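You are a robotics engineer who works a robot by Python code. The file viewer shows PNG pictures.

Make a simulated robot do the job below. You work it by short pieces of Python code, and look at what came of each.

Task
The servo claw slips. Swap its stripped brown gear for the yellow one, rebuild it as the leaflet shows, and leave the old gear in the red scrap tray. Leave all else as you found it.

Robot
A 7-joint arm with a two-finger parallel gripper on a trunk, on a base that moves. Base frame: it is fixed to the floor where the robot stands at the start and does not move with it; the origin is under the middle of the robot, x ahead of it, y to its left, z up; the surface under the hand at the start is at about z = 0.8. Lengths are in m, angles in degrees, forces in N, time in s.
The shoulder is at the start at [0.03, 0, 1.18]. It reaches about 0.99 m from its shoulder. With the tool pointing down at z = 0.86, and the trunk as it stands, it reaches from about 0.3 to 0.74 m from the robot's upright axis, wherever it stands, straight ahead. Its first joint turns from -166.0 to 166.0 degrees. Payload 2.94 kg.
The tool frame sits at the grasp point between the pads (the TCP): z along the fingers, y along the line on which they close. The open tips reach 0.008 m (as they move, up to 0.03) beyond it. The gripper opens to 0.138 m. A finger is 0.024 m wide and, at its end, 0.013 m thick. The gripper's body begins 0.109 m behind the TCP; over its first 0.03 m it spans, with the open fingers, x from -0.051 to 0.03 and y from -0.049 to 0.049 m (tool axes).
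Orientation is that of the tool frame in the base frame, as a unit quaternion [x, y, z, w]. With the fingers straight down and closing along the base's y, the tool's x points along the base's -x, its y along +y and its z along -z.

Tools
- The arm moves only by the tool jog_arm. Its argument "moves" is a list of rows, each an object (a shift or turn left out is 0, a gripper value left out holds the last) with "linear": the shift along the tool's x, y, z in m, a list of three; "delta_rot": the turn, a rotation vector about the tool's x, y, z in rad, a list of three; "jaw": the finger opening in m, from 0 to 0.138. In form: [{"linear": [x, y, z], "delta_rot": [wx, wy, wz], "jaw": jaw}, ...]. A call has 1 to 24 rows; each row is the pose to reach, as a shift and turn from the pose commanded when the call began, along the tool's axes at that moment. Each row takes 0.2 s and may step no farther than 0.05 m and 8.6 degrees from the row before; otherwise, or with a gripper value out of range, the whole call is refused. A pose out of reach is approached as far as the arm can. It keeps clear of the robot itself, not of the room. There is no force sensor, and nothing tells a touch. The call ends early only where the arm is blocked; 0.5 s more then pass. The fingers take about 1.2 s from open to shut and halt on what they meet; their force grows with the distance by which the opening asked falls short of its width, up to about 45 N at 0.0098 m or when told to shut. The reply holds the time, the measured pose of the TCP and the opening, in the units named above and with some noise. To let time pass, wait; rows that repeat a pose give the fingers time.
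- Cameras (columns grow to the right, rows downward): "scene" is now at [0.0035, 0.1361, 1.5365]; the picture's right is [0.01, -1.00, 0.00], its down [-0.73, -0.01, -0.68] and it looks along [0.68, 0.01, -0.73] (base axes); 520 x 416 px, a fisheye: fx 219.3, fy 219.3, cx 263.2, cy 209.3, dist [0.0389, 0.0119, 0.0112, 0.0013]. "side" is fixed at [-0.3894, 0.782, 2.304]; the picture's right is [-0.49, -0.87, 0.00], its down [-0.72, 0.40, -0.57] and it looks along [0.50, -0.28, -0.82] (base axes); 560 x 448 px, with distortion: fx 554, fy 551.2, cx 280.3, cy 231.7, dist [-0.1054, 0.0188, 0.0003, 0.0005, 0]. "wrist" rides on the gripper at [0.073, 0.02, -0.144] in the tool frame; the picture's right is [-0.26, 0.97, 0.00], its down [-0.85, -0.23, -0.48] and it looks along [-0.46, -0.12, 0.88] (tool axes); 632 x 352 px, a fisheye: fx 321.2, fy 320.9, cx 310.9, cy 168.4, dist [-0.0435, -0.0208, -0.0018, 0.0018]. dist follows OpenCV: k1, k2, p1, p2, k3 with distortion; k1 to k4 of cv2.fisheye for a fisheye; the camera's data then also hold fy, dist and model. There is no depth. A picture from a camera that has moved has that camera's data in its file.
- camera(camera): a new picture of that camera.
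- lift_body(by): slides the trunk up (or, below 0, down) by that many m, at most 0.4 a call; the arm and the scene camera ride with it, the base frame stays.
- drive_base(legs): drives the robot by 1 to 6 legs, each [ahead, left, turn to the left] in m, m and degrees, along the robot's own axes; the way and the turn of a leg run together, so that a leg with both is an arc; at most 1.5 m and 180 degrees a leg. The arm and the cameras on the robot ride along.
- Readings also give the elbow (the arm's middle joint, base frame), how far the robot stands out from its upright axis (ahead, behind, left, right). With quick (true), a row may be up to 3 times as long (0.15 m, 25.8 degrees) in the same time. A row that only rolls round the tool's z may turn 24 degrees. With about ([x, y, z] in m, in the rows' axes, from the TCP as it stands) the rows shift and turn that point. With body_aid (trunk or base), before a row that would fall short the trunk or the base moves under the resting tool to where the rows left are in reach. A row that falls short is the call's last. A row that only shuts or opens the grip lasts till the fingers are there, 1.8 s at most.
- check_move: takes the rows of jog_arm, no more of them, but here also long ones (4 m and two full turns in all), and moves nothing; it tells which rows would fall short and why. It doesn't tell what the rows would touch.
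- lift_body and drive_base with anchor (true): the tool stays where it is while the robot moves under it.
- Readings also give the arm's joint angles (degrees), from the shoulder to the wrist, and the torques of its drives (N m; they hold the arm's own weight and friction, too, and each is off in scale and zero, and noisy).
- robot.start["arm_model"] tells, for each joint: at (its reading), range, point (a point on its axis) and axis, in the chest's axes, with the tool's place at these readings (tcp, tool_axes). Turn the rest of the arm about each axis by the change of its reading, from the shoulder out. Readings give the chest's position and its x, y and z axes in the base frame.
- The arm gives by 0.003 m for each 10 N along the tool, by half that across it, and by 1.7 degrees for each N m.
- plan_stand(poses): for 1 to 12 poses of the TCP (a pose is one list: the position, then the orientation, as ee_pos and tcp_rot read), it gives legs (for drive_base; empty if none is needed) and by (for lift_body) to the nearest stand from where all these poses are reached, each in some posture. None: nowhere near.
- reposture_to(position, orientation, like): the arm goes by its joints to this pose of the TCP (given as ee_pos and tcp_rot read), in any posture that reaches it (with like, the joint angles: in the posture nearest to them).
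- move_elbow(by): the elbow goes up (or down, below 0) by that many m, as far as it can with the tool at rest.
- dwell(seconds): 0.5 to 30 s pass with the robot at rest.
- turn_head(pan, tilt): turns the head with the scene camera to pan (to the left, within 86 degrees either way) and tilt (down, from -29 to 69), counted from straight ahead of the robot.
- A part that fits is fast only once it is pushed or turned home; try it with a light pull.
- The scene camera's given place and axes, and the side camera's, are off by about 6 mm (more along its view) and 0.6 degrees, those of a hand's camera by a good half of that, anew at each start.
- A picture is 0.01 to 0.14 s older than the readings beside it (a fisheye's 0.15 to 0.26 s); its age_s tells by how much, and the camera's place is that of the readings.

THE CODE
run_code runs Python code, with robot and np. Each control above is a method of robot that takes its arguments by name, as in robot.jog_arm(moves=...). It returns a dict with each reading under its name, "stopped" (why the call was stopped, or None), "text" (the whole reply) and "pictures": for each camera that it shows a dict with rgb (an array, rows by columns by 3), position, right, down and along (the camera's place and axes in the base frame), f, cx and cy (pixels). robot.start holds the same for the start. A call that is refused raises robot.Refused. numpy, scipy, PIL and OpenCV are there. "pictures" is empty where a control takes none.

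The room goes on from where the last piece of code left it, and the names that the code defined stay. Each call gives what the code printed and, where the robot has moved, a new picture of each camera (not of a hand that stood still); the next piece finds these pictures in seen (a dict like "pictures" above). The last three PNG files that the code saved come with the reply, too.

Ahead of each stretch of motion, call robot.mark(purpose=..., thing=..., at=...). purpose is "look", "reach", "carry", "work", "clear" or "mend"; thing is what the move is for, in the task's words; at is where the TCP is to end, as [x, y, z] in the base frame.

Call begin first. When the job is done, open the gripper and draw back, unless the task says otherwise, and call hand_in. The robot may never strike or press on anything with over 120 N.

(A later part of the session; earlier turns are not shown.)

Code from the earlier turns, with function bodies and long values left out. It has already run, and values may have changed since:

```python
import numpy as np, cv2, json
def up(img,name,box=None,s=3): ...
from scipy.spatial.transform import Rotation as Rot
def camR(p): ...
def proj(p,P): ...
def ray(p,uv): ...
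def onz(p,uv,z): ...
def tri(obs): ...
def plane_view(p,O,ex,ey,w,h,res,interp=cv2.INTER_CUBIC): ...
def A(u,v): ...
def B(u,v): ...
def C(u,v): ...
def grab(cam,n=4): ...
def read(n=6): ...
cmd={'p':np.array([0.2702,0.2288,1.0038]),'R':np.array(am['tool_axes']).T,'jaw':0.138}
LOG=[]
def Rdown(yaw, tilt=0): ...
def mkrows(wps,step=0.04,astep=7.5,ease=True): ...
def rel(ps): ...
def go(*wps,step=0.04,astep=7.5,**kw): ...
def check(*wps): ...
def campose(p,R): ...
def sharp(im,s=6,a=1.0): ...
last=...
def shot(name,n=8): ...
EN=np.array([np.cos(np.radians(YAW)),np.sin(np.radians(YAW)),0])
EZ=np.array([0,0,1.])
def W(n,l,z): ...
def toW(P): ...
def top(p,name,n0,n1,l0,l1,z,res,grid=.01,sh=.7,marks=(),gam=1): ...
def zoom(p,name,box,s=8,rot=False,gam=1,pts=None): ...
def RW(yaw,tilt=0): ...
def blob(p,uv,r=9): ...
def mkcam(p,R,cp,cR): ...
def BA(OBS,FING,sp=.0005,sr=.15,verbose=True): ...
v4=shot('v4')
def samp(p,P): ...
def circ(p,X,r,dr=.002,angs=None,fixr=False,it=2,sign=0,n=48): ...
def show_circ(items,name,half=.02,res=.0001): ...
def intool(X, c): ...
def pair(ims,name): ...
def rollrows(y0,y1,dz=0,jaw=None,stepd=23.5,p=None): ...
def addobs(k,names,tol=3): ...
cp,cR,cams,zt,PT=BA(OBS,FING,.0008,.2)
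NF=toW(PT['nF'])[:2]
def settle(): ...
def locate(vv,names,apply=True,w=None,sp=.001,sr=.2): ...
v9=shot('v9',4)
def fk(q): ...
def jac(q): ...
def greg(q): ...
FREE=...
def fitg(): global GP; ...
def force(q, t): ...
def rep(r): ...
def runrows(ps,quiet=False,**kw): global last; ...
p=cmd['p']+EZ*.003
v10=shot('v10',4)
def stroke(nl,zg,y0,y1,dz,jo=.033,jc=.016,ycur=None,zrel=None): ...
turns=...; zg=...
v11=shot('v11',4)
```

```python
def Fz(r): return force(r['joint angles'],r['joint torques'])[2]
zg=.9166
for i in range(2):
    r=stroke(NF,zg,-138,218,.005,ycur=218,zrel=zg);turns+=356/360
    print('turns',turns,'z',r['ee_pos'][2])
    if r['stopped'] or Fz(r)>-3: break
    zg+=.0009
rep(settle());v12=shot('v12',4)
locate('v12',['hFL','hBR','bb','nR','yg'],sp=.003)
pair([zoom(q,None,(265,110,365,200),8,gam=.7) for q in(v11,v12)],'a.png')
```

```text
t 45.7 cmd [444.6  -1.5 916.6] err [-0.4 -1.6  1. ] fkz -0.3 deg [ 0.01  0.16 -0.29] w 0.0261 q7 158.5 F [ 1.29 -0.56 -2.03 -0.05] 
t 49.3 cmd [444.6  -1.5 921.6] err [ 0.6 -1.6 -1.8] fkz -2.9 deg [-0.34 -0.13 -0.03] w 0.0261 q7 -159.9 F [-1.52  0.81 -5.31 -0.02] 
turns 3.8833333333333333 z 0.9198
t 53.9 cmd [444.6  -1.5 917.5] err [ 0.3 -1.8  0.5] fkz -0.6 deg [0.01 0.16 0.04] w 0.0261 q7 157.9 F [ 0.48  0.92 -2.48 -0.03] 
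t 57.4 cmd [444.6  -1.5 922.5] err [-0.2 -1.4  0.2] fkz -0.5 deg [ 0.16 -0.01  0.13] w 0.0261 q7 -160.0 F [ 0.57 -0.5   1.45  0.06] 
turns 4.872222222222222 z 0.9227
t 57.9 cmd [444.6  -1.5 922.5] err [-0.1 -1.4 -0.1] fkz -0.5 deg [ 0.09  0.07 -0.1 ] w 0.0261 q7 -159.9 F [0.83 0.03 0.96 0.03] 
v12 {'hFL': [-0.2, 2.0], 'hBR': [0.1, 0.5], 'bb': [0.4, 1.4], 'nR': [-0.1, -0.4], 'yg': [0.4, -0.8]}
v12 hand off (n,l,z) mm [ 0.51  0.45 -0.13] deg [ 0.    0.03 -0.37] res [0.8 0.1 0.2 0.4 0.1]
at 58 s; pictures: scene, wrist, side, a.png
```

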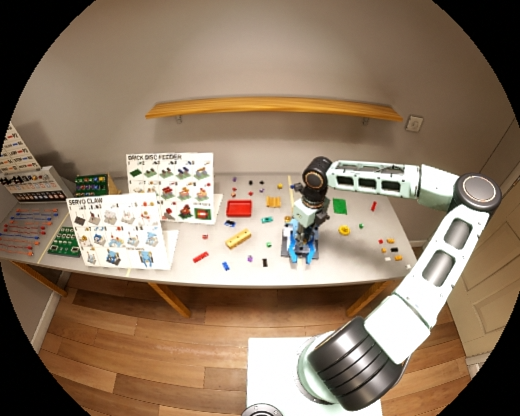

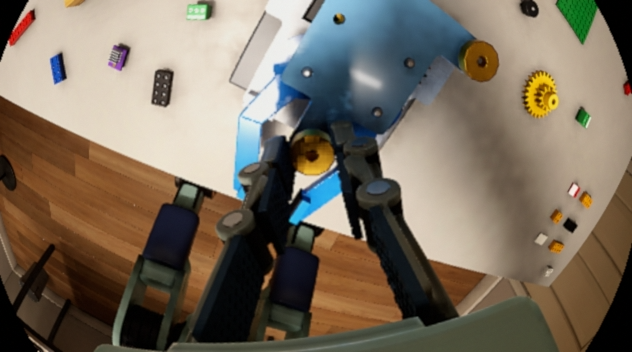

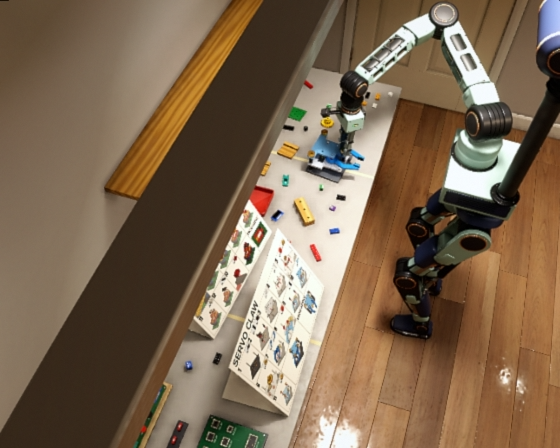

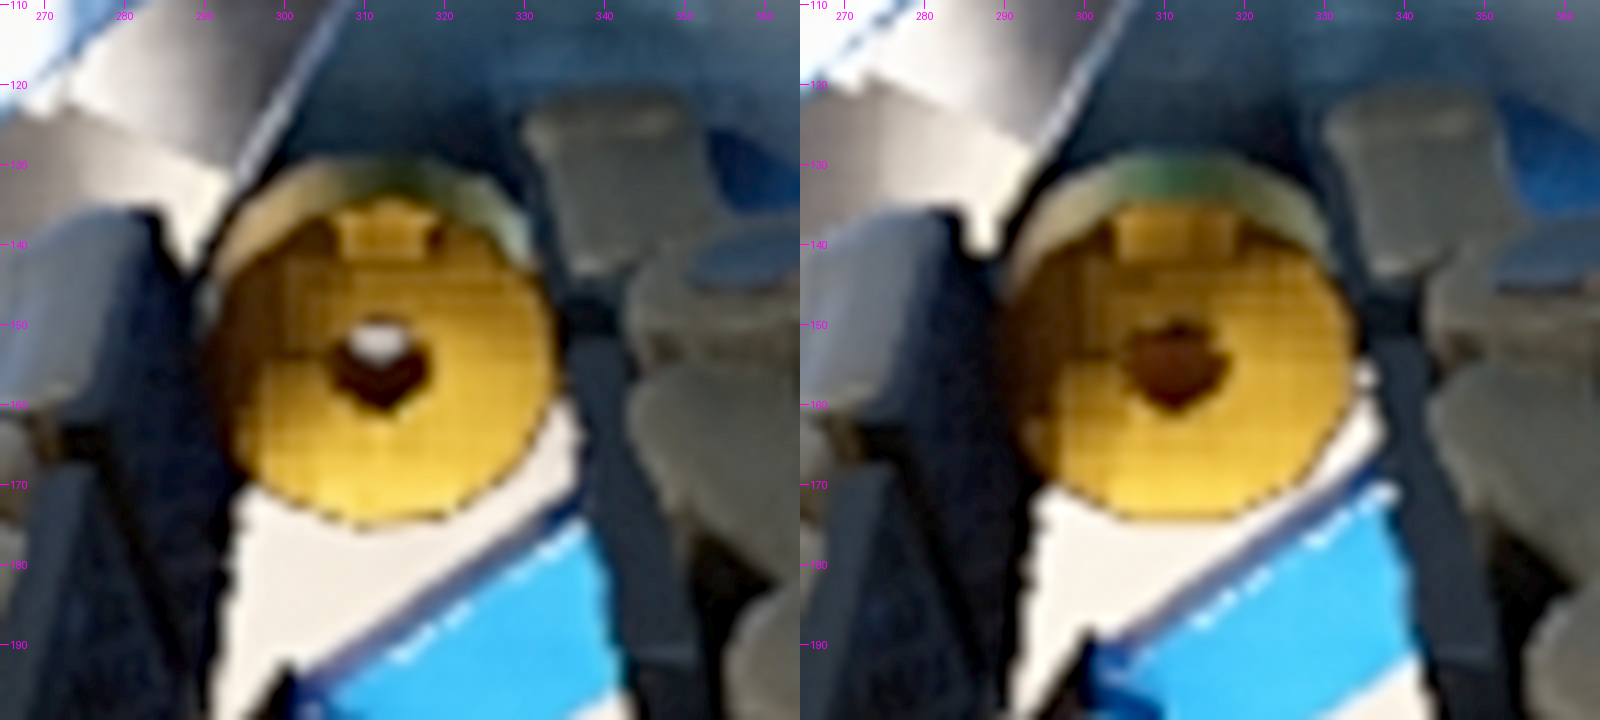

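```python
def yawof(): return cmd['yaw']
cmd['yaw']=218
def bez(p1,yaw1,jaw1=None,up0=.012,dn1=.012,ztop=None,vmax=.04,amax=23.5,v0=.008,v1=.006,jspan=(0,1)):
    # straight up, a rounded way across, straight down; yaw and jaw change on the way across
    p0=cmd['p'].copy();y0=cmd['yaw'];j0=cmd['jaw'];j1=j0 if jaw1 is None else jaw1
    a=p0+EZ*up0;b=np.array(p1)+EZ*dn1;zt=max(a[2],b[2])+.01 if ztop is None else ztop
    c1=a.copy();c2=b.copy();c1[2]=max(zt,a[2]);c2[2]=max(zt,b[2])
    c1[2]+=(c1[2]-a[2])*.15;c2[2]+=(c2[2]-b[2])*.15
    t=np.linspace(0,1,300)[:,None];B_=(1-t)**3*a+3*(1-t)**2*t*c1+3*(1-t)*t**2*c2+t**3*b
    u=np.linspace(0,1,60)[:,None]
    P=np.vstack([(p0+(a-p0)*u)[:-1],B_,(b+(np.array(p1)-b)*u)[1:]]);f=np.concatenate([np.zeros(59),t[:,0],np.ones(59)])
    ds=np.linalg.norm(np.diff(P,axis=0),axis=1);s=np.concatenate([[0],np.cumsum(ds)])
    v=np.minimum(vmax,np.minimum(np.sqrt(v0**2+2*.014*s),np.sqrt(v1**2+2*.012*(s[-1]-s))))
    dt=np.maximum(ds/v[1:],np.abs(np.diff(f)*(yaw1-y0))/amax)+1e-9;T=np.concatenate([[0],np.cumsum(dt)]);n=int(np.ceil(T[-1]))
    out=[]
    for tt in np.linspace(0,T[-1],n+1)[1:]:
        p=np.array([np.interp(tt,T,P[:,k]) for k in range(3)]);ff=np.interp(tt,T,f)
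        g=np.clip((ff-jspan[0])/(jspan[1]-jspan[0]),0,1)
        out.append((p,RW(y0+(yaw1-y0)*ff),j0+(j1-j0)*g))
    return out
def hop(p1,yaw1,jaw1=None,pre=(),post=(),**k):
    r=runrows(list(pre)+bez(p1,yaw1,jaw1,**k)+list(post));cmd['yaw']=yaw1;return r
PARK={'F':(.385,-.135),'R':(.44,-.145),'L':(.495,-.15)}
rows=bez(W(*PARK['F'],.836),30,up0=.012,dn1=.035,ztop=.945)
for p,R,j in rows: print((toW(p)*1e3).round())
robot.mark(purpose='carry',thing='front thumb nut',at=list(W(*PARK['F'],.831)))
try:
    hop(W(*PARK['F'],.836),30,up0=.012,dn1=.035,ztop=.945)
    rep(settle());v13=shot('v13',4)
    zoom(v13,'a.png',(230,60,560,260),4,gam=.8)
except robot.Refused as e: print('refused',e)
```

```text
[445.  -2. 935.]
[441.  -9. 939.]
[434. -25. 942.]
[425. -46. 942.]
[414. -70. 939.]
[403. -95. 931.]
[ 394. -115.  917.]
[ 387. -130.  897.]
[ 385. -135.  870.]
[ 385. -135.  847.]
[ 385. -135.  836.]
refused row 2 steps farther than a row can; nothing moved
at 58 s; pictures: scene, wrist, side
```

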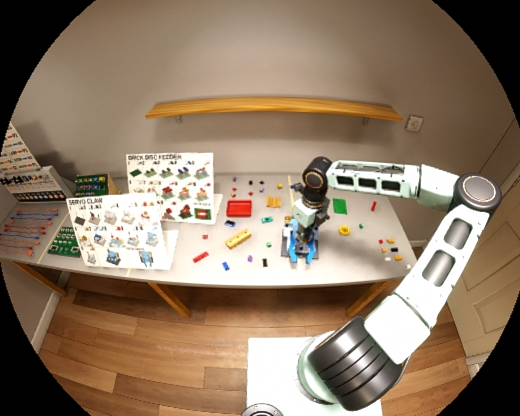

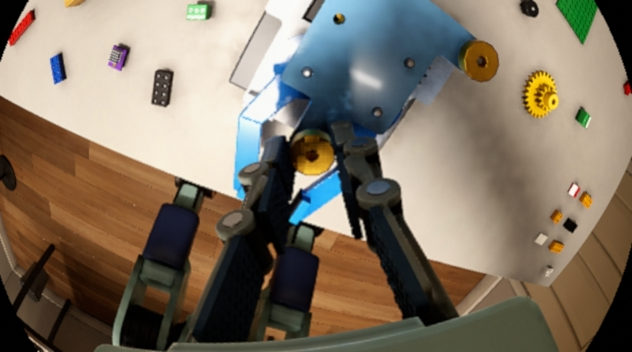

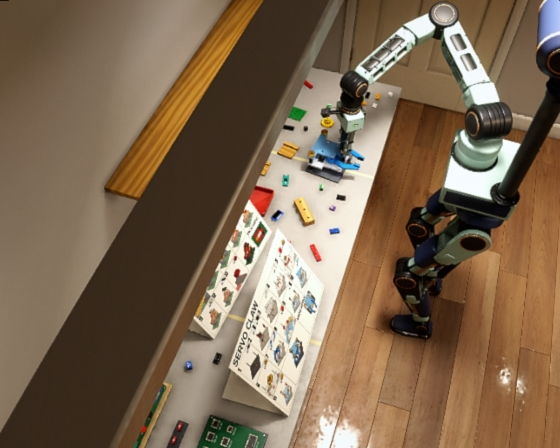

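```python
bez.__defaults__=(None,.012,.012,None,.04,8.45,.008,.006,(0,1))
robot.mark(purpose='carry',thing='front thumb nut',at=list(W(*PARK['F'],.831)))
hop(W(*PARK['F'],.837),40,up0=.012,dn1=.025,ztop=.945)
rep(settle());v13=shot('v13',4)
zoom(v13,'a.png',(230,60,560,260),4,gam=.8)
```

```text
t 63.1 cmd [ 385. -135.  837.] err [ 0.3 -1.8  0.9] fkz 0.0 deg [ 0.14 -0.33 -0.08] w 0.0261 q7 1.5 F [-0.52  0.59  1.16  0.04] 
t 63.6 cmd [ 385. -135.  837.] err [ 0.2 -1.7  0.9] fkz -0.2 deg [ 0.14 -0.33 -0.08] w 0.0261 q7 1.4 F [-0.41  0.65  0.2  -0.03]
at 64 s; pictures: scene, wrist, side, a.png
```

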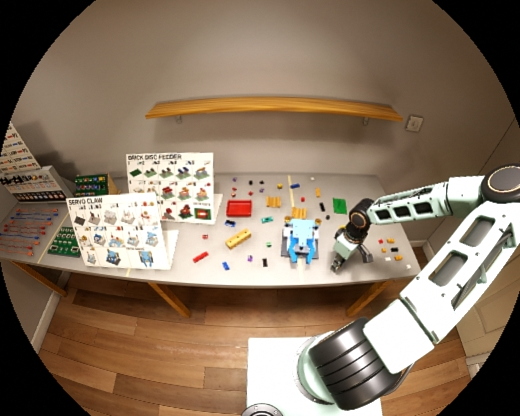

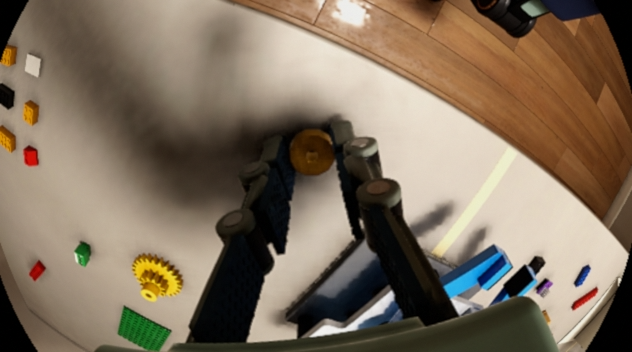

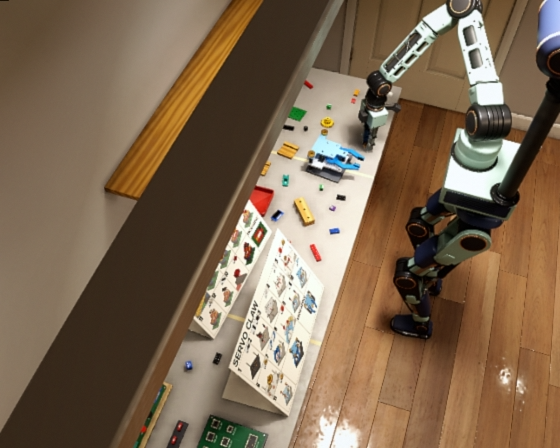

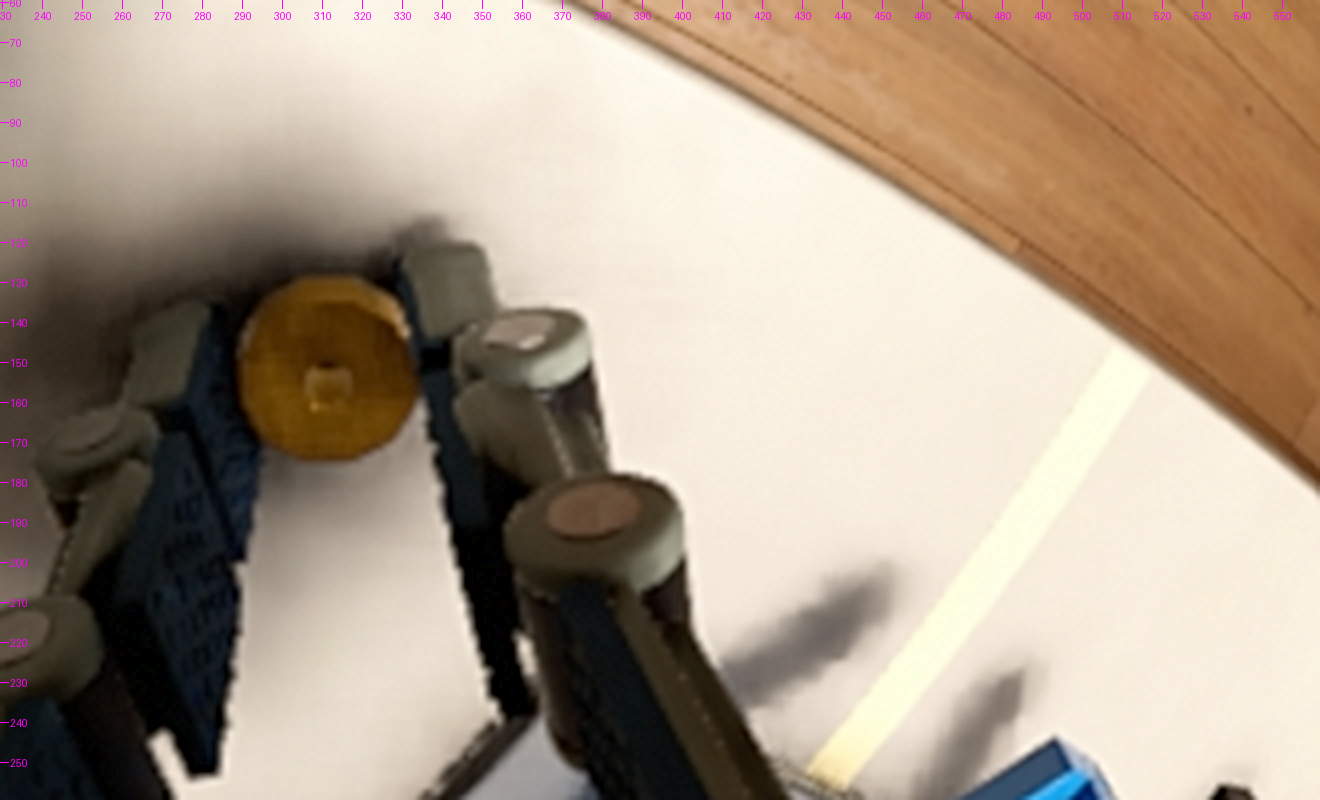

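```python
FREE.append((last['joint angles'],last['joint torques']))
FREE.append(([56.8,68.7,78.1,120.0,-76.9,69.8,-159.9],LOG[-2][2]['joint torques']) if False else (LOG[-2][2]['joint angles'],LOG[-2][2]['joint torques']))
for p,R,r in LOG:
    if abs(p[2]-.9225)<1e-5: FREE.append((r['joint angles'],r['joint torques']))
fitg()
def down_to_touch(zs,thr=3.0,base=None):
    for z in zs:
        p=cmd['p'].copy();p[2]=z;r=go((p,None),step=.004)
        if r['stopped'] or Fz(r)-(base or 0)>thr: return True
    return False
print(down_to_touch([.8315,.830,.8285,.827],3,0))
```

```text
t 64.4 cmd [ 385.  -135.   831.5] err [ 0.4 -2.1  0.9] fkz 0.2 deg [ 0.14 -0.33 -0.08] w 0.0261 q7 2.1 F [-0.44  0.16  0.4  -0.  ] 
t 65.0 cmd [ 385. -135.  830.] err [-0.9 -2.4  0.5] fkz 0.1 deg [ 0.14 -0.33 -0.08] w 0.0261 q7 2.3 F [-0.56 -0.04  1.19 -0.01] 
t 65.3 cmd [ 385.  -135.   828.5] err [-1.  -2.4  2. ] fkz 1.7 deg [ 0.14 -0.33 -0.08] w 0.0261 q7 2.4 F [ 1.49 -0.25  2.08  0.01] 
t 65.7 cmd [ 385. -135.  827.] err [-1.1 -2.3  3.5] fkz 2.9 deg [ 0.14 -0.33 -0.08] w 0.0261 q7 2.3 F [-1.13 -0.46 10.6   0.02] 
True
at 66 s; pictures: scene, wrist, side
```

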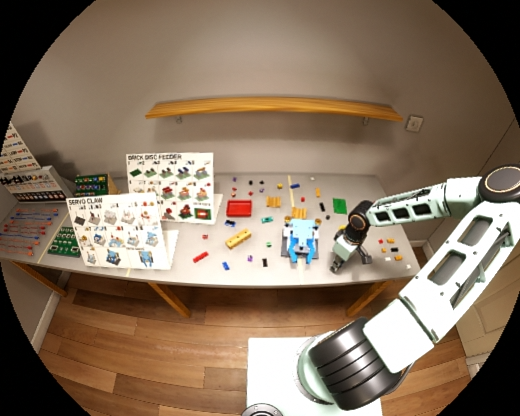

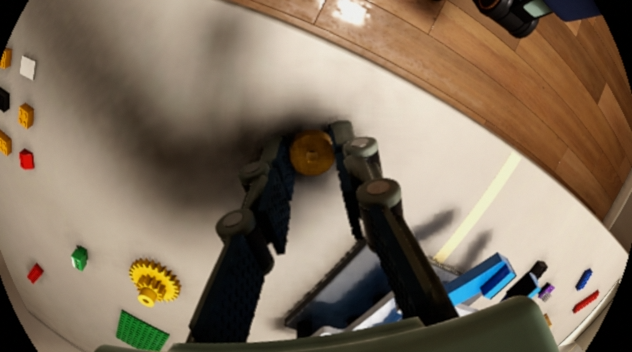

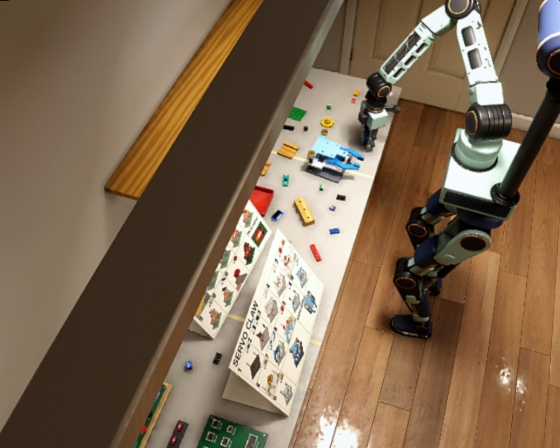

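```python
NR=toW(PT['nR'])[:2];NL=toW(PT['nL'])[:2]
def release(jo,z=None):
    p=cmd['p'].copy();rows=[]
    if z is not None: p[2]=z;rows.append((p,cmd['R'],cmd['jaw']))
    rows.append((p,cmd['R'],jo));return runrows(rows)
robot.mark(purpose='clear',thing='front thumb nut',at=list(W(*PARK['F'],.86)))
release(.04,.830)
robot.mark(purpose='reach',thing='rear right thumb nut',at=list(W(*NR,.9135)))
rows=bez(W(*NR,.9135),-145,.04,up0=.03,dn1=.022,ztop=.955)
print(np.round([toW(p)*1e3 for p,R,j in rows[::2]]).tolist())
hop(W(*NR,.9135),-145,.04,up0=.03,dn1=.022,ztop=.955)
rep(settle());v14=shot('v14',4)
def held(q,z=.0195,r=.0124,xy=(0,0),dr=.003,name=None,**k):
    # circle in the tool frame: gives tool x,y of its centre
    c=campose(np.zeros(3),np.diag([-1.,1,-1]));c['rgb']=q['rgb']
    X,rr,e=circ(c,[-xy[0],xy[1],-z],r,dr,it=4,**k)
    if name: zoom(q,name,(260,105,370,205),8,gam=.7,pts=proj(c,[X+rr*np.array([np.cos(a),np.sin(a),0]) for a in np.linspace(0,6.28,40)]+[X]))
    print('tool x,y mm',round(-X[0]*1e3,2),round(X[1]*1e3,2),'r',round(rr*1e3,2),'fit',round(e,2));return np.array([-X[0],X[1],0])
d=held(v14,.020,name='a.png')
```

```text
t 66.5 cmd [ 385. -135.  830.] err [-0.2 -0.9 -0.4] fkz -1.2 deg [-0.15  0.17 -0.08] w 0.0395 q7 1.9 F [-0.03 -0.21 -0.8  -0.01] 
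[[385.0, -135.0, 845.0], [387.0, -134.0, 880.0], [395.0, -131.0, 903.0], [408.0, -125.0, 921.0], [425.0, -118.0, 934.0], [445.0, -110.0, 943.0], [465.0, -101.0, 948.0], [485.0, -92.0, 950.0], [504.0, -84.0, 950.0], [519.0, -78.0, 947.0], [530.0, -73.0, 943.0], [535.0, -71.0, 937.0], [536.0, -71.0, 914.0]]
t 69.5 cmd [ 465.2 -100.9  948.1] err [-0.3 -0.3  0.6] fkz -0.4 deg [ 0.11 -0.01 -0.12] w 0.0395 q7 76.8 F [-0.01  0.65 -1.85 -0.05] 
t 72.4 cmd [535.6 -71.  913.5] err [ 0.  -1.9  0.7] fkz 0.9 deg [-0.07  0.09 -0.2 ] w 0.0395 q7 156.0 F [ 0.27  0.26 -1.89 -0.05] 
t 72.9 cmd [535.6 -71.  913.5] err [ 0.3 -1.9  0.4] fkz 0.8 deg [-0.05  0.25 -0.12] w 0.0395 q7 156.0 F [ 0.73  0.57 -2.12  0.  ] 
tool x,y mm 0.33 0.57 r 12.56 fit 0.24
at 73 s; pictures: scene, wrist, side, a.png
```

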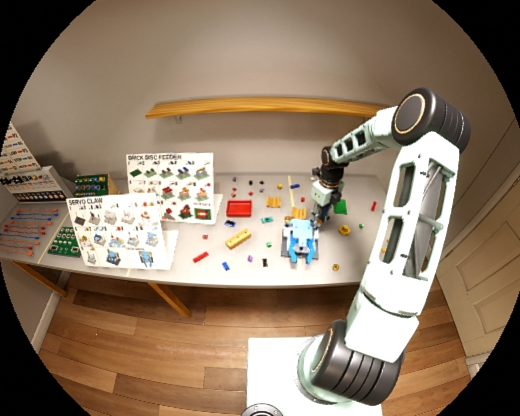

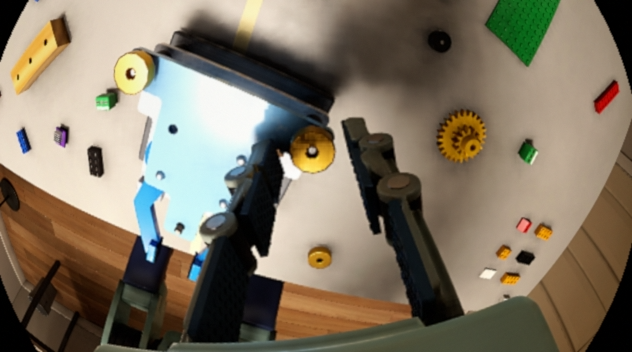

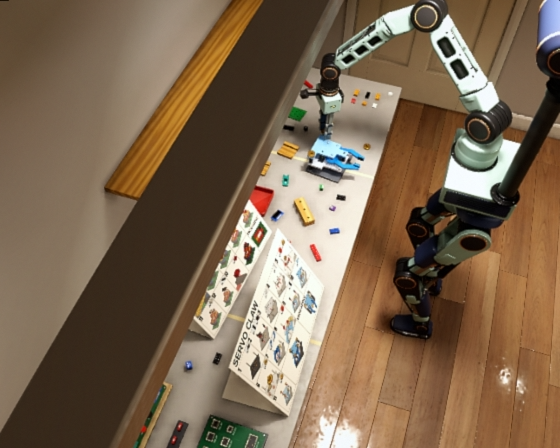

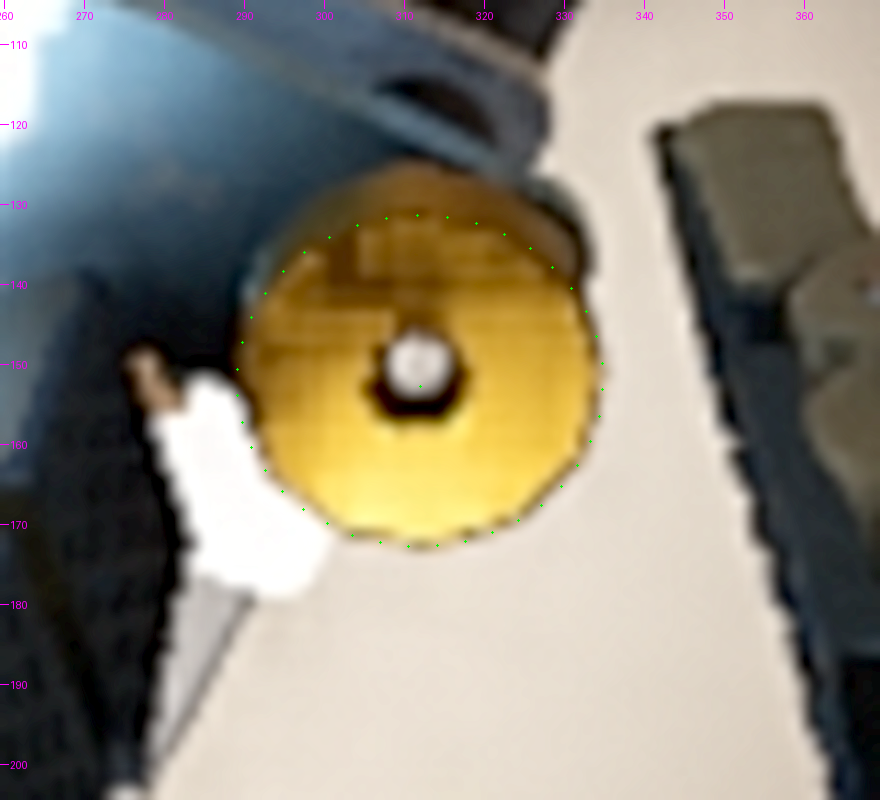

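```python
def unscrew(nl,z0,ya,yb,maxs=6):
    zg=z0;tot=0
    p=W(*nl,zg);r=runrows([(p,RW((cmd['yaw']+ya)/2),.036),(p,RW(ya),.032),(p,RW(ya),.016)])
    for i in range(maxs):
        dz=.001 if i<3 else .0055
        if i==0: r=runrows(rollrows(ya,yb,dz,stepd=23.9))
        else: r=stroke(nl,zg,ya,yb,dz,ycur=yb,zrel=zg if i>3 else None)
        tot+=yb-ya;cmd['yaw']=yb;zg+=.0009
        if r['stopped']: return False
        if i>=3:
            print('turns',tot/360,'Fz',Fz(r))
            if Fz(r)>-3.5: return True
    return False
pg=cmd['p']+cmd['R']@np.array([.0007,.0004,0]);NRg=toW(pg)[:2];print(NRg)
robot.mark(purpose='work',thing='rear right thumb nut (unscrew)',at=list(W(*NRg,.92)))
ok=unscrew(NRg,.9132,-156,216,maxs=4);print(ok)
rep(settle());v15=shot('v15',4);held(v15,name='a.png')
```

```text
[ 0.5364 -0.0709]
t 74.3 cmd [536.4 -70.9 913.2] err [ 0.5 -1.3  1.1] fkz 0.3 deg [-0.35 -0.09 -0.04] w 0.0257 q7 163.0 F [ 0.22  0.12 -2.13 -0.05] 
t 79.2 cmd [536.4 -70.9 914.2] err [-1.8 -2.1  0.5] fkz -0.2 deg [-0.55 -0.59 -0.23] w 0.0257 q7 -172.8 F [ 1.29 -2.57 -0.72 -0.1 ] 
t 85.1 cmd [536.4 -70.9 914.1] err [-0.1 -1.2 -0.1] fkz -0.1 deg [-0.03 -0.16  0.12] w 0.026 q7 173.2 F [ 2.27 -0.3  -1.7  -0.03] 
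t 91.4 cmd [536.4 -70.9 915.1] err [-0.2  1.3  0.5] fkz 0.4 deg [-0.07 -0.64 -0.14] w 0.026 q7 -172.7 F [ 5.7   0.24 -3.36 -0.04] 
t 97.0 cmd [536.4 -70.9 915. ] err [ 0.8 -1.1  0.5] fkz -0.2 deg [ 0.03  0.16 21.77] w 0.0323 q7 172.4 F [ 0.54  0.68 -4.07 -0.02] 
t 100.5 cmd [536.4 -70.9 916. ] err [-1.  -0.6 -1.7] fkz -2.0 deg [-0.31  0.2  -1.45] w 0.0258 q7 -172.0 F [-4.97  1.95 -1.37 -0.1 ] 
t 108.0 cmd [536.4 -70.9 915.9] err [-1.1 -0.3 -0.1] fkz -0.2 deg [ 0.13  0.22 -1.38] w 0.0262 q7 172.6 F [-2.33  4.02 -3.28 -0.04] 
t 112.7 cmd [536.4 -70.9 921.4] err [ 0.  -2.  -0.1] fkz 0.3 deg [-0.03 -0.32 -1.2 ] w 0.0262 q7 -172.3 F [-0.03  0.33 -0.01 -0.06] 
turns 4.133333333333334 Fz -0.01
True
t 113.2 cmd [536.4 -70.9 921.4] err [ 0.  -1.9 -0.1] fkz 0.3 deg [-0.03 -0.32 -1.04] w 0.0262 q7 -172.4 F [ 0.23  0.65 -0.62  0.01] 
tool x,y mm -0.29 -0.15 r 12.4 fit 0.15
at 113 s; pictures: scene, wrist, side, a.png
```

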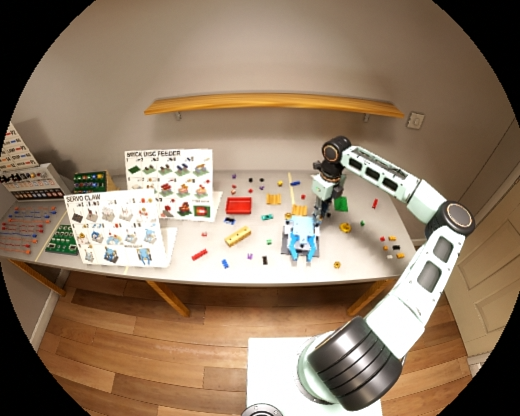

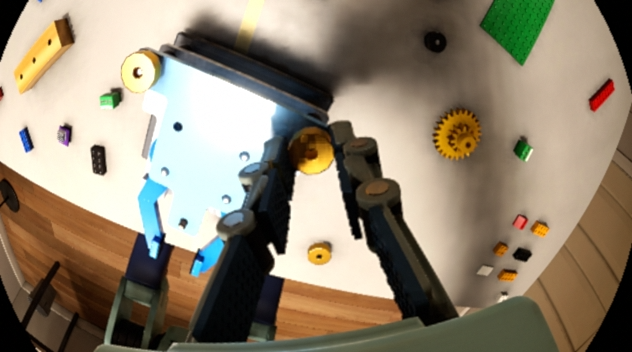

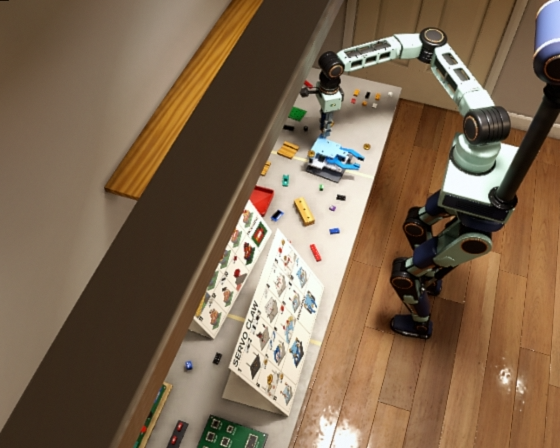

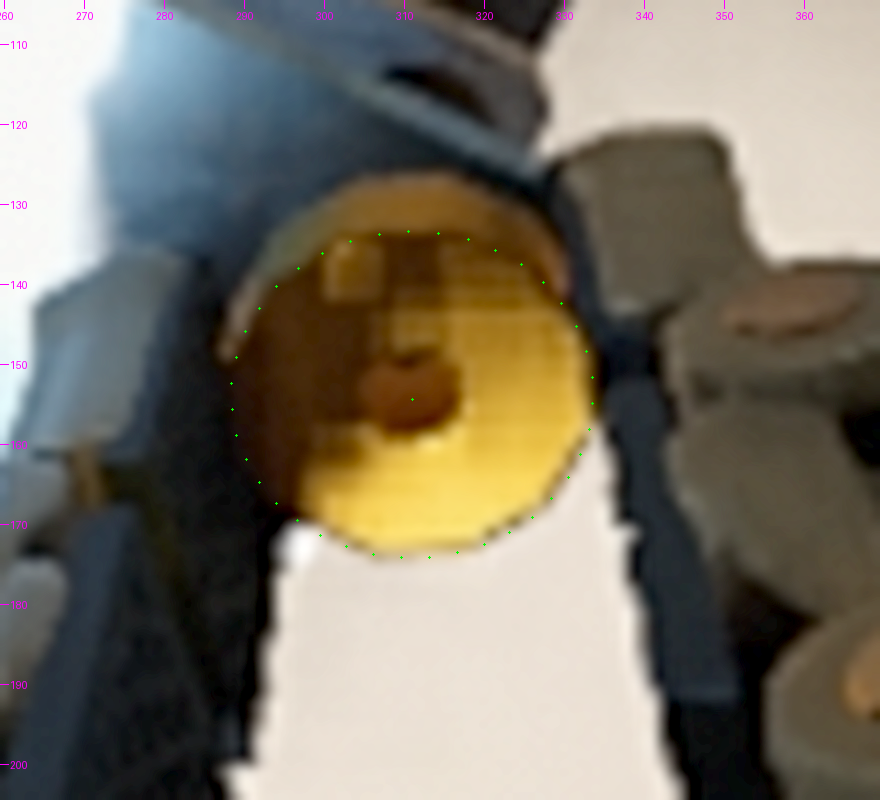

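```python
for p,R,r in LOG[-8:]: print(r['joint angles'],r['chest position'],r['trunk travel left (down, up)'],r['elbow'],r['robot x, y, heading'])
print(LOG[-4][2]['text'])
locate('v14',['nL','hBL','yg','led','bb','or1','black'],sp=.002,sr=1)
locate('v15',['nL','hBL','yg','led','bb','or1','black'],sp=.002,sr=2)
```

```text
[21.7, 42.2, 18.6, 99.2, -19.3, 42.0, 163.0] [0.3199, -0.3544, 1.1805] [-0.4, 0.054] [0.5878, -0.232, 1.4232] [0.3238, -0.3575, 42.0]
[56.8, 87.2, 88.8, 99.9, -88.1, 88.7, -172.8] [0.3205, -0.3545, 1.1778] [-0.4, 0.054] [0.6999, -0.3943, 1.1951] [0.3239, -0.3574, 42.0]
[32.1, 45.3, 33.0, 99.4, -33.4, 45.2, 173.2] [0.3205, -0.3539, 1.1789] [-0.4, 0.054] [0.6104, -0.2687, 1.4123] [0.3238, -0.3575, 42.0]
[56.6, 90.3, 92.9, 99.9, -90.4, 92.8, -172.7] [0.3204, -0.3545, 1.1698] [-0.4, 0.054] [0.6983, -0.3958, 1.1742] [0.3237, -0.3574, 42.0]
[51.7, 112.1, 113.5, 99.1, -110.1, 115.1, 172.4] [0.3202, -0.3548, 1.1718] [-0.391, 0.063] [0.6831, -0.3612, 1.0491] [0.3238, -0.3575, 42.0]
[56.6, 89.8, 92.9, 99.2, -89.2, 93.1, -172.0] [0.3203, -0.3556, 1.1654] [-0.391, 0.063] [0.6979, -0.3945, 1.17] [0.3238, -0.3575, 42.0]
[32.6, 43.6, 33.4, 99.3, -31.0, 46.7, 172.6] [0.3203, -0.3554, 1.1653] [-0.386, 0.068] [0.606, -0.2735, 1.4066] [0.3238, -0.3574, 42.0]
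[56.8, 84.8, 90.1, 99.3, -85.1, 89.3, -172.3] [0.3201, -0.3549, 1.1625] [-0.386, 0.068] [0.6994, -0.3955, 1.1975] [0.3238, -0.3575, 42.0]
time_s: 97.0
ee_pos: [0.7685, -0.0496, 0.9155]
tcp_rot: [0.722, 0.692, -0.001, -0.001]
width: 0.0323
joint angles: [51.7, 112.1, 113.5, 99.1, -110.1, 115.1, 172.4]
joint torques: [0.5, -22.33, 4.48, 2.62, -0.07, 0.04, 0.16]
elbow: [0.6831, -0.3612, 1.0491]
out of reach, approached as far as the arm can: row 17 (row 17: joint 6, 7 at its end (1 is at the shoulder); short by 0.001 m and 22.0 degrees)
joints allow a turn about the tool's z of: [0.0, -340.0]
trunk travel left (down, up): [-0.391, 0.063]
robot x, y, heading: [0.3238, -0.3575, 42.0]
stands out: [0.625, 0.283, 0.283, 0.323]
chest position: [0.3202, -0.3548, 1.1718]
chest axes: [[0.746, 0.666, 0.0], [-0.666, 0.746, 0.0001], [0.0001, 0.0, 1.0]]
head pan, tilt: [0.7, 47.2]
v14 {'nL': [-1.2, 2.4], 'hBL': [2.1, -0.4], 'yg': [1.6, -2.0], 'led': [-0.5, -0.8], 'bb': [1.0, 0.6], 'or1': [1.6, -1.5], 'black': [1.0, -1.2]}
v14 hand off (n,l,z) mm [-0.33  0.23  0.46] deg [ 0.    0.03 -0.39] res [1.8 1.3 1.  0.4 0.3 0.3 0.4]
v15 {'nL': [-1.3, 5.4], 'hBL': [1.9, 2.6], 'yg': [0.1, 3.3], 'led': [-1.5, -2.2], 'bb': [1.7, 4.9], 'or1': [3.2, -0.6], 'black': [2.5, -3.5]}
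v15 hand off (n,l,z) mm [1.13 0.14 0.23] deg [ 0.01 -0.02 -1.14] res [0.3 1.8 5.  1.  0.3 1.9 0.6]
at 113 s; pictures: none, as the robot has not moved
```

```python
cmd['yaw']=214.8;cmd['R']=RW(214.8);cmd['p']=cmd['p']+EN*.0005
_rr=runrows
def runrows(ps,quiet=False,**kw):
    global last
    n=int(np.ceil(len(ps)/24));k=int(np.ceil(len(ps)/n))
    for i in range(0,len(ps),k):
        ch=ps[i:i+k]; r=robot.jog_arm(moves=rel(ch),**kw); last=r
        cmd['p'],cmd['R'],cmd['jaw']=ch[-1]
        LOG.append((cmd['p'].copy(),cmd['R'].copy(),r))
        if r['stopped'] or not quiet: rep(r)
        if r['stopped'] or 'out of reach' in r['text']:
            print(r['text']);raise RuntimeError('call ended short')
    return r
robot.mark(purpose='carry',thing='rear right thumb nut',at=list(W(*PARK['R'],.830)))
hop(W(*PARK['R'],.8335),40,up0=.012,dn1=.03,ztop=.95)
down_to_touch([.8305,.829,.8275],2.5,0)
```

```text
t 119.0 cmd [ 440.  -145.   833.5] err [ 0.9 -2.5  0.2] fkz 0.3 deg [-0.08  0.09  0.17] w 0.0262 q7 -0.3 F [ 0.04 -0.07  0.67 -0.04] 
t 119.5 cmd [ 440.  -145.   830.5] err [ 0.5 -1.8  0.6] fkz 0.5 deg [-0.16  0.01  0.17] w 0.0262 q7 -0.2 F [-0.36  0.19  0.6   0.04] 
t 119.9 cmd [ 440. -145.  829.] err [ 0.2 -2.1  1.3] fkz 1.4 deg [-0.16  0.01  0.17] w 0.0262 q7 -0.2 F [-0.53  0.17  0.57 -0.01] 
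t 120.4 cmd [ 440.  -145.   827.5] err [-0.4 -2.   2.3] fkz 2.3 deg [-0.16  0.01  0.17] w 0.0262 q7 -0.1 F [-0.75  0.12  3.57 -0.07]
at 120 s; pictures: scene, wrist, side
```

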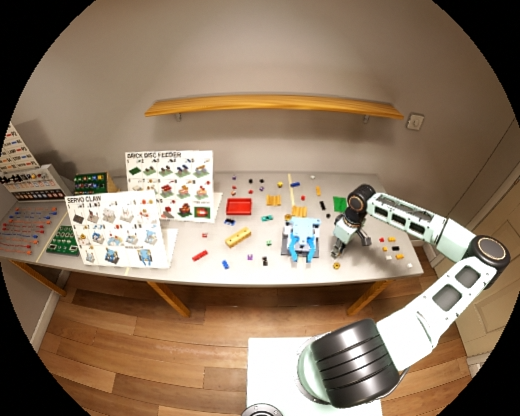

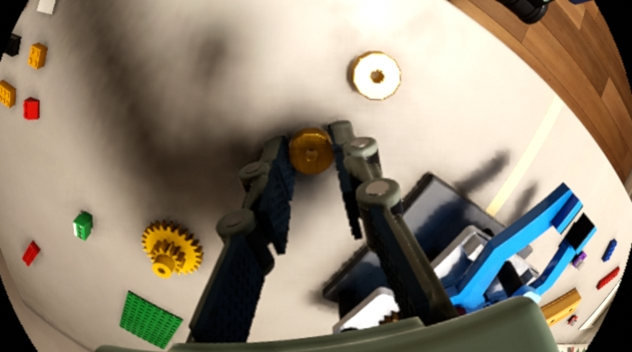

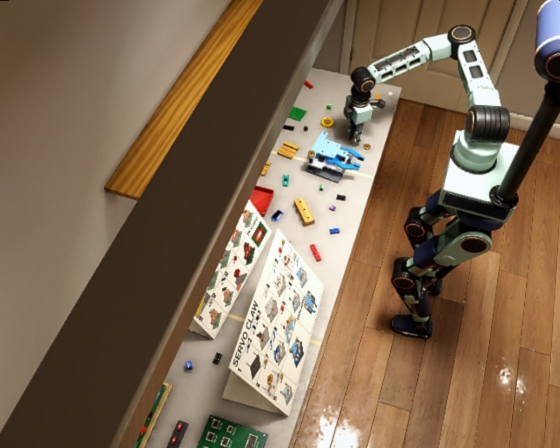

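```python
v16=shot('v16',4)
robot.mark(purpose='clear',thing='rear right thumb nut',at=list(W(*PARK['R'],.86)))
release(.04,.8297)
robot.mark(purpose='reach',thing='rear left thumb nut',at=list(W(*NL,.9132)))
rows=bez(W(*NL,.9132),-138,.04,up0=.06,dn1=.024,ztop=.965)
print(np.round([toW(p)*1e3 for p,R,j in rows[::2]]).tolist())
hop(W(*NL,.9132),-138,.04,up0=.06,dn1=.024,ztop=.965)
rep(settle());v17=shot('v17',4);print(last['joint angles'])
d=held(v17,.020,name='a.png')
```

```text
t 121.2 cmd [ 440.  -145.   829.7] err [ 0.8 -2.8  2.2] fkz 1.1 deg [-0.08  0.09  0.17] w 0.0404 q7 -0.2 F [ 0.26  0.26  0.67 -0.04] 
[[440.0, -145.0, 845.0], [440.0, -145.0, 896.0], [444.0, -138.0, 916.0], [452.0, -124.0, 932.0], [464.0, -105.0, 944.0], [477.0, -82.0, 952.0], [492.0, -56.0, 957.0], [507.0, -31.0, 959.0], [522.0, -7.0, 958.0], [534.0, 14.0, 955.0], [544.0, 31.0, 950.0], [549.0, 41.0, 943.0], [551.0, 43.0, 924.0]]
t 124.2 cmd [492.3 -56.4 957.3] err [-0.5 -2.   1.7] fkz 1.5 deg [-0.11  0.23 -0.44] w 0.04 q7 90.4 F [-0.48  0.44  1.9  -0.05] 
t 127.3 cmd [550.6  42.6 913.2] err [-1.3 -2.2  0.8] fkz 1.1 deg [-0.24  0.09 -0.29] w 0.04 q7 173.1 F [-0.03  0.8  -0.67  0.03] 
t 127.8 cmd [550.6  42.6 913.2] err [-1.2 -2.   0.7] fkz 0.3 deg [-0.25 -0.07 -0.29] w 0.04 q7 173.1 F [ 0.41  0.82 -1.36 -0.02] 
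[26.0, 49.1, 43.7, 96.6, -41.7, 52.0, 173.1]
tool x,y mm 0.69 -2.11 r 12.28 fit 0.24
at 128 s; pictures: scene, wrist, side, a.png
```

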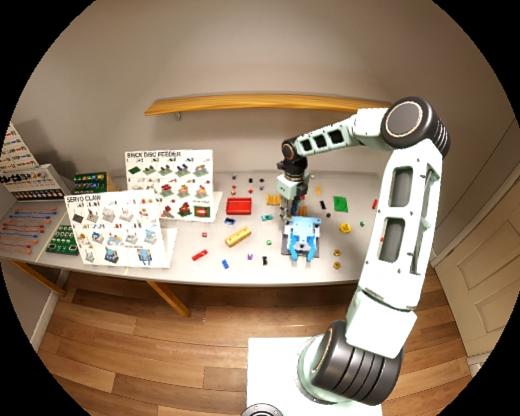

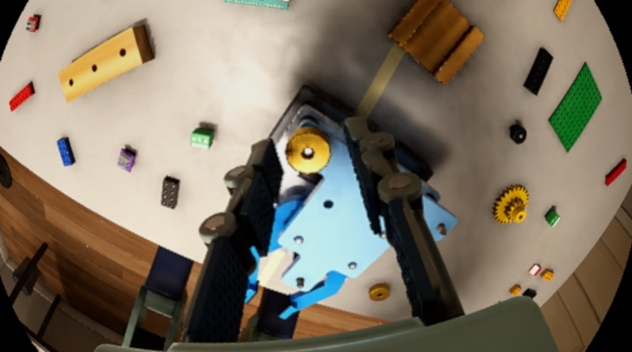

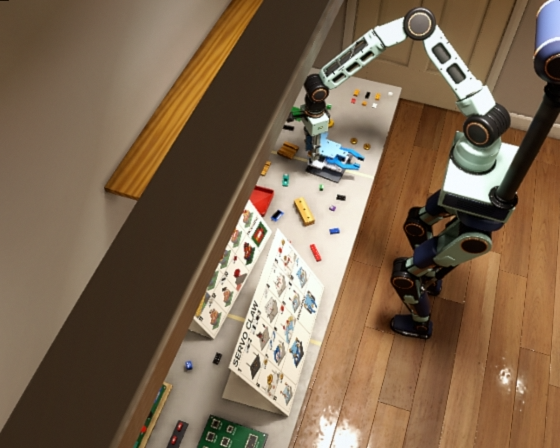

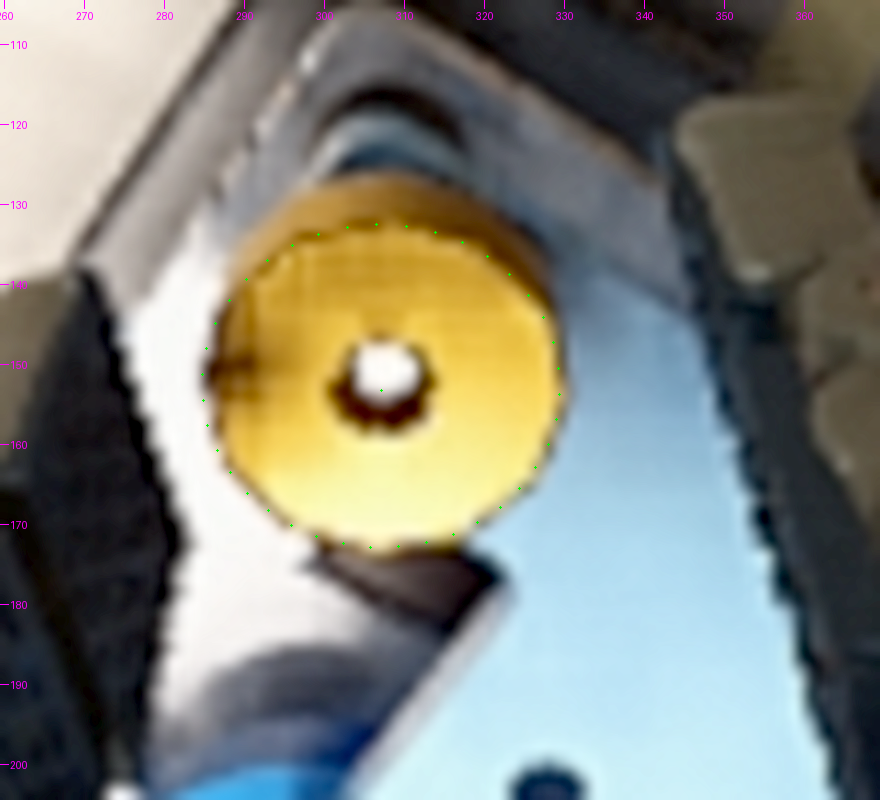

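```python
pg=cmd['p']+cmd['R']@np.array([.0006,-.0019,0]);NLg=toW(pg)[:2];print(NLg)
robot.mark(purpose='work',thing='rear left thumb nut (unscrew)',at=list(W(*NLg,.92)))
zg=.9132;p=W(*NLg,zg)
runrows([(p,RW(-133),.033),(p,RW(-133),.016)])
runrows(rollrows(-133,205,.001,stepd=23.9));cmd['yaw']=205;tot=338
for i in range(3):
    zg+=.0009
    r=stroke(NLg,zg,-118,205,.001,ycur=205);tot+=323
zg+=.0009
r=stroke(NLg,zg,-118,60,.0055,ycur=205);tot+=178;cmd['yaw']=60
print(tot/360)
rep(settle());v18=shot('v18',4);held(v18,name='a.png')
```

```text
[0.5498 0.0444]
t 128.6 cmd [549.8  44.4 913.2] err [-0.9 -2.8 -0.1] fkz 0.3 deg [-0.24  0.08 -0.1 ] w 0.0258 q7 166.7 F [-0.07 -1.5   0.09  0.03] 
t 132.1 cmd [549.8  44.4 914.2] err [-0.9 -2.3  1.3] fkz 0.3 deg [-0.03  0.25  0.36] w 0.0258 q7 -153.1 F [-3.13  4.01 -0.12 -0.04] 
t 136.4 cmd [549.8  44.4 914.1] err [ 0.9 -2.4  1.1] fkz 1.0 deg [ 0.09 -0.07 -0.4 ] w 0.0258 q7 151.5 F [ 0.04  1.36 -1.82 -0.05] 
t 139.6 cmd [549.8  44.4 915.1] err [-0.1 -1.5  2.5] fkz 1.1 deg [ 0.32 -0.07 -0.06] w 0.0258 q7 -152.5 F [2.81 1.43 1.69 0.01] 
t 144.4 cmd [549.8  44.4 915. ] err [ 0.6 -2.   0.2] fkz 0.9 deg [-0.07 -0.09 -0.4 ] w 0.0256 q7 152.5 F [ 1.74  1.89 -2.36 -0.08] 
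t 147.7 cmd [549.8  44.4 916. ] err [ 0.6 -3.   1.1] fkz 0.4 deg [ 0.19  0.13 -0.06] w 0.0256 q7 -152.5 F [ 0.25  2.25 -0.68 -0.08] 
t 152.0 cmd [549.8  44.4 915.9] err [ 1.  -3.   1.6] fkz 1.1 deg [ 0.14  0.18 -0.31] w 0.0256 q7 152.4 F [ 0.73  0.15 -0.62 -0.1 ] 
t 155.3 cmd [549.8  44.4 916.9] err [-0.  -2.2  2.1] fkz 0.3 deg [-0.06  0.1  -0.21] w 0.0256 q7 -152.3 F [-0.27  1.68 -0.26 -0.04] 
t 159.6 cmd [549.8  44.4 916.8] err [ 0.5 -2.5  0.8] fkz 0.9 deg [-0.07 -0.09 -0.31] w 0.0261 q7 153.2 F [ 0.1   0.52 -0.97 -0.01] 
t 161.7 cmd [549.8  44.4 922.3] err [ 0.2 -2.1  2.8] fkz 0.3 deg [ 0.02 -0.16 -0.03] w 0.0261 q7 -10.7 F [-0.24  0.56  0.83  0.02] 
4.125
t 162.2 cmd [549.8  44.4 922.3] err [ 0.1 -1.9  2.5] fkz 0.6 deg [ 0.02 -0.16 -0.19] w 0.0261 q7 -10.5 F [-0.19  0.33 -0.26  0.03] 
tool x,y mm 1.08 -0.18 r 12.06 fit 0.19
at 162 s; pictures: scene, wrist, side, a.png
```

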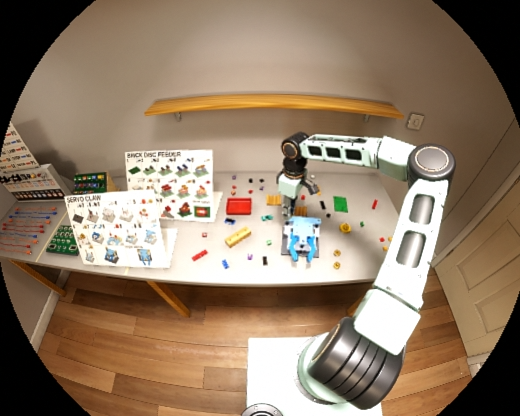

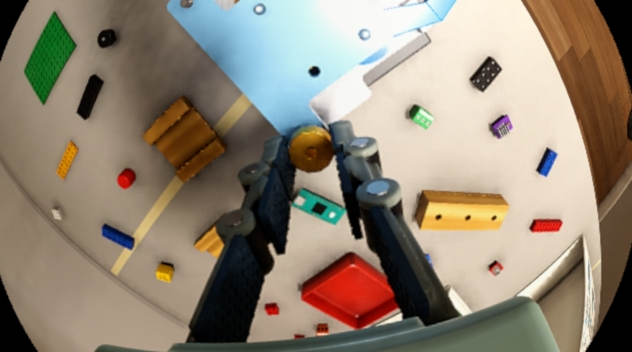

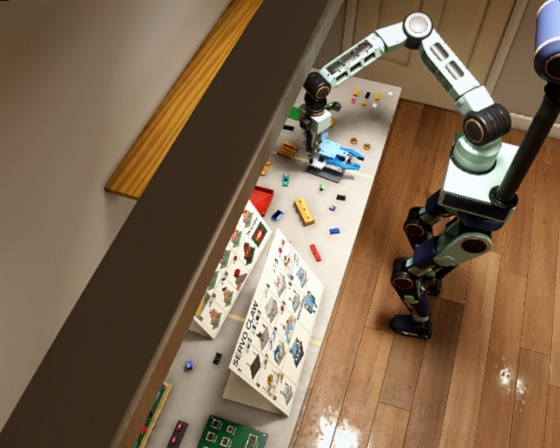

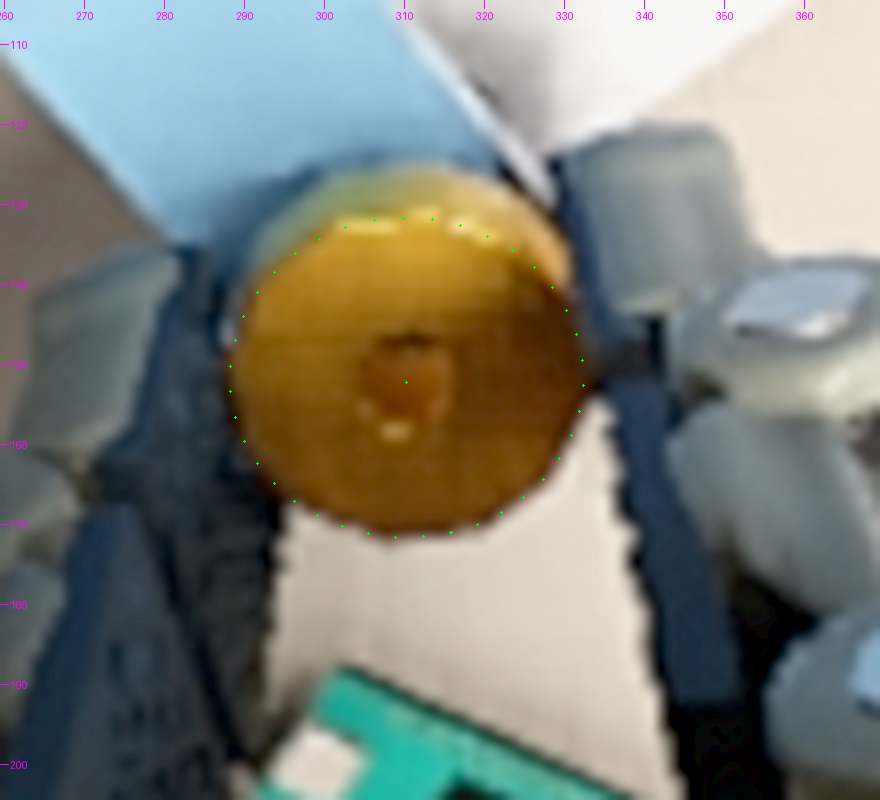

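```python
robot.mark(purpose='carry',thing='rear left thumb nut',at=list(W(*PARK['L'],.830)))
rows=bez(W(*PARK['L'],.830),10,up0=.014,dn1=.07,ztop=.95,v1=.003)
print(np.round([toW(p)*1e3 for p,R,j in rows]).tolist())
hop(W(*PARK['L'],.830),10,up0=.014,dn1=.07,ztop=.95,v1=.003)
```

```text
[[550.0, 44.0, 937.0], [545.0, 29.0, 943.0], [536.0, -6.0, 947.0], [525.0, -44.0, 946.0], [514.0, -81.0, 942.0], [504.0, -118.0, 933.0], [496.0, -145.0, 914.0], [495.0, -150.0, 883.0], [495.0, -150.0, 854.0], [495.0, -150.0, 836.0], [495.0, -150.0, 830.0]]
t 164.7 cmd [ 495. -150.  830.] err [-0.4 -1.7 -0.2] fkz -0.4 deg [-0.41 -0.2  -0.36] w 0.0261 q7 22.0 F [ 0.28  0.9   0.13 -0.04]
at 165 s; pictures: scene, wrist, side
```

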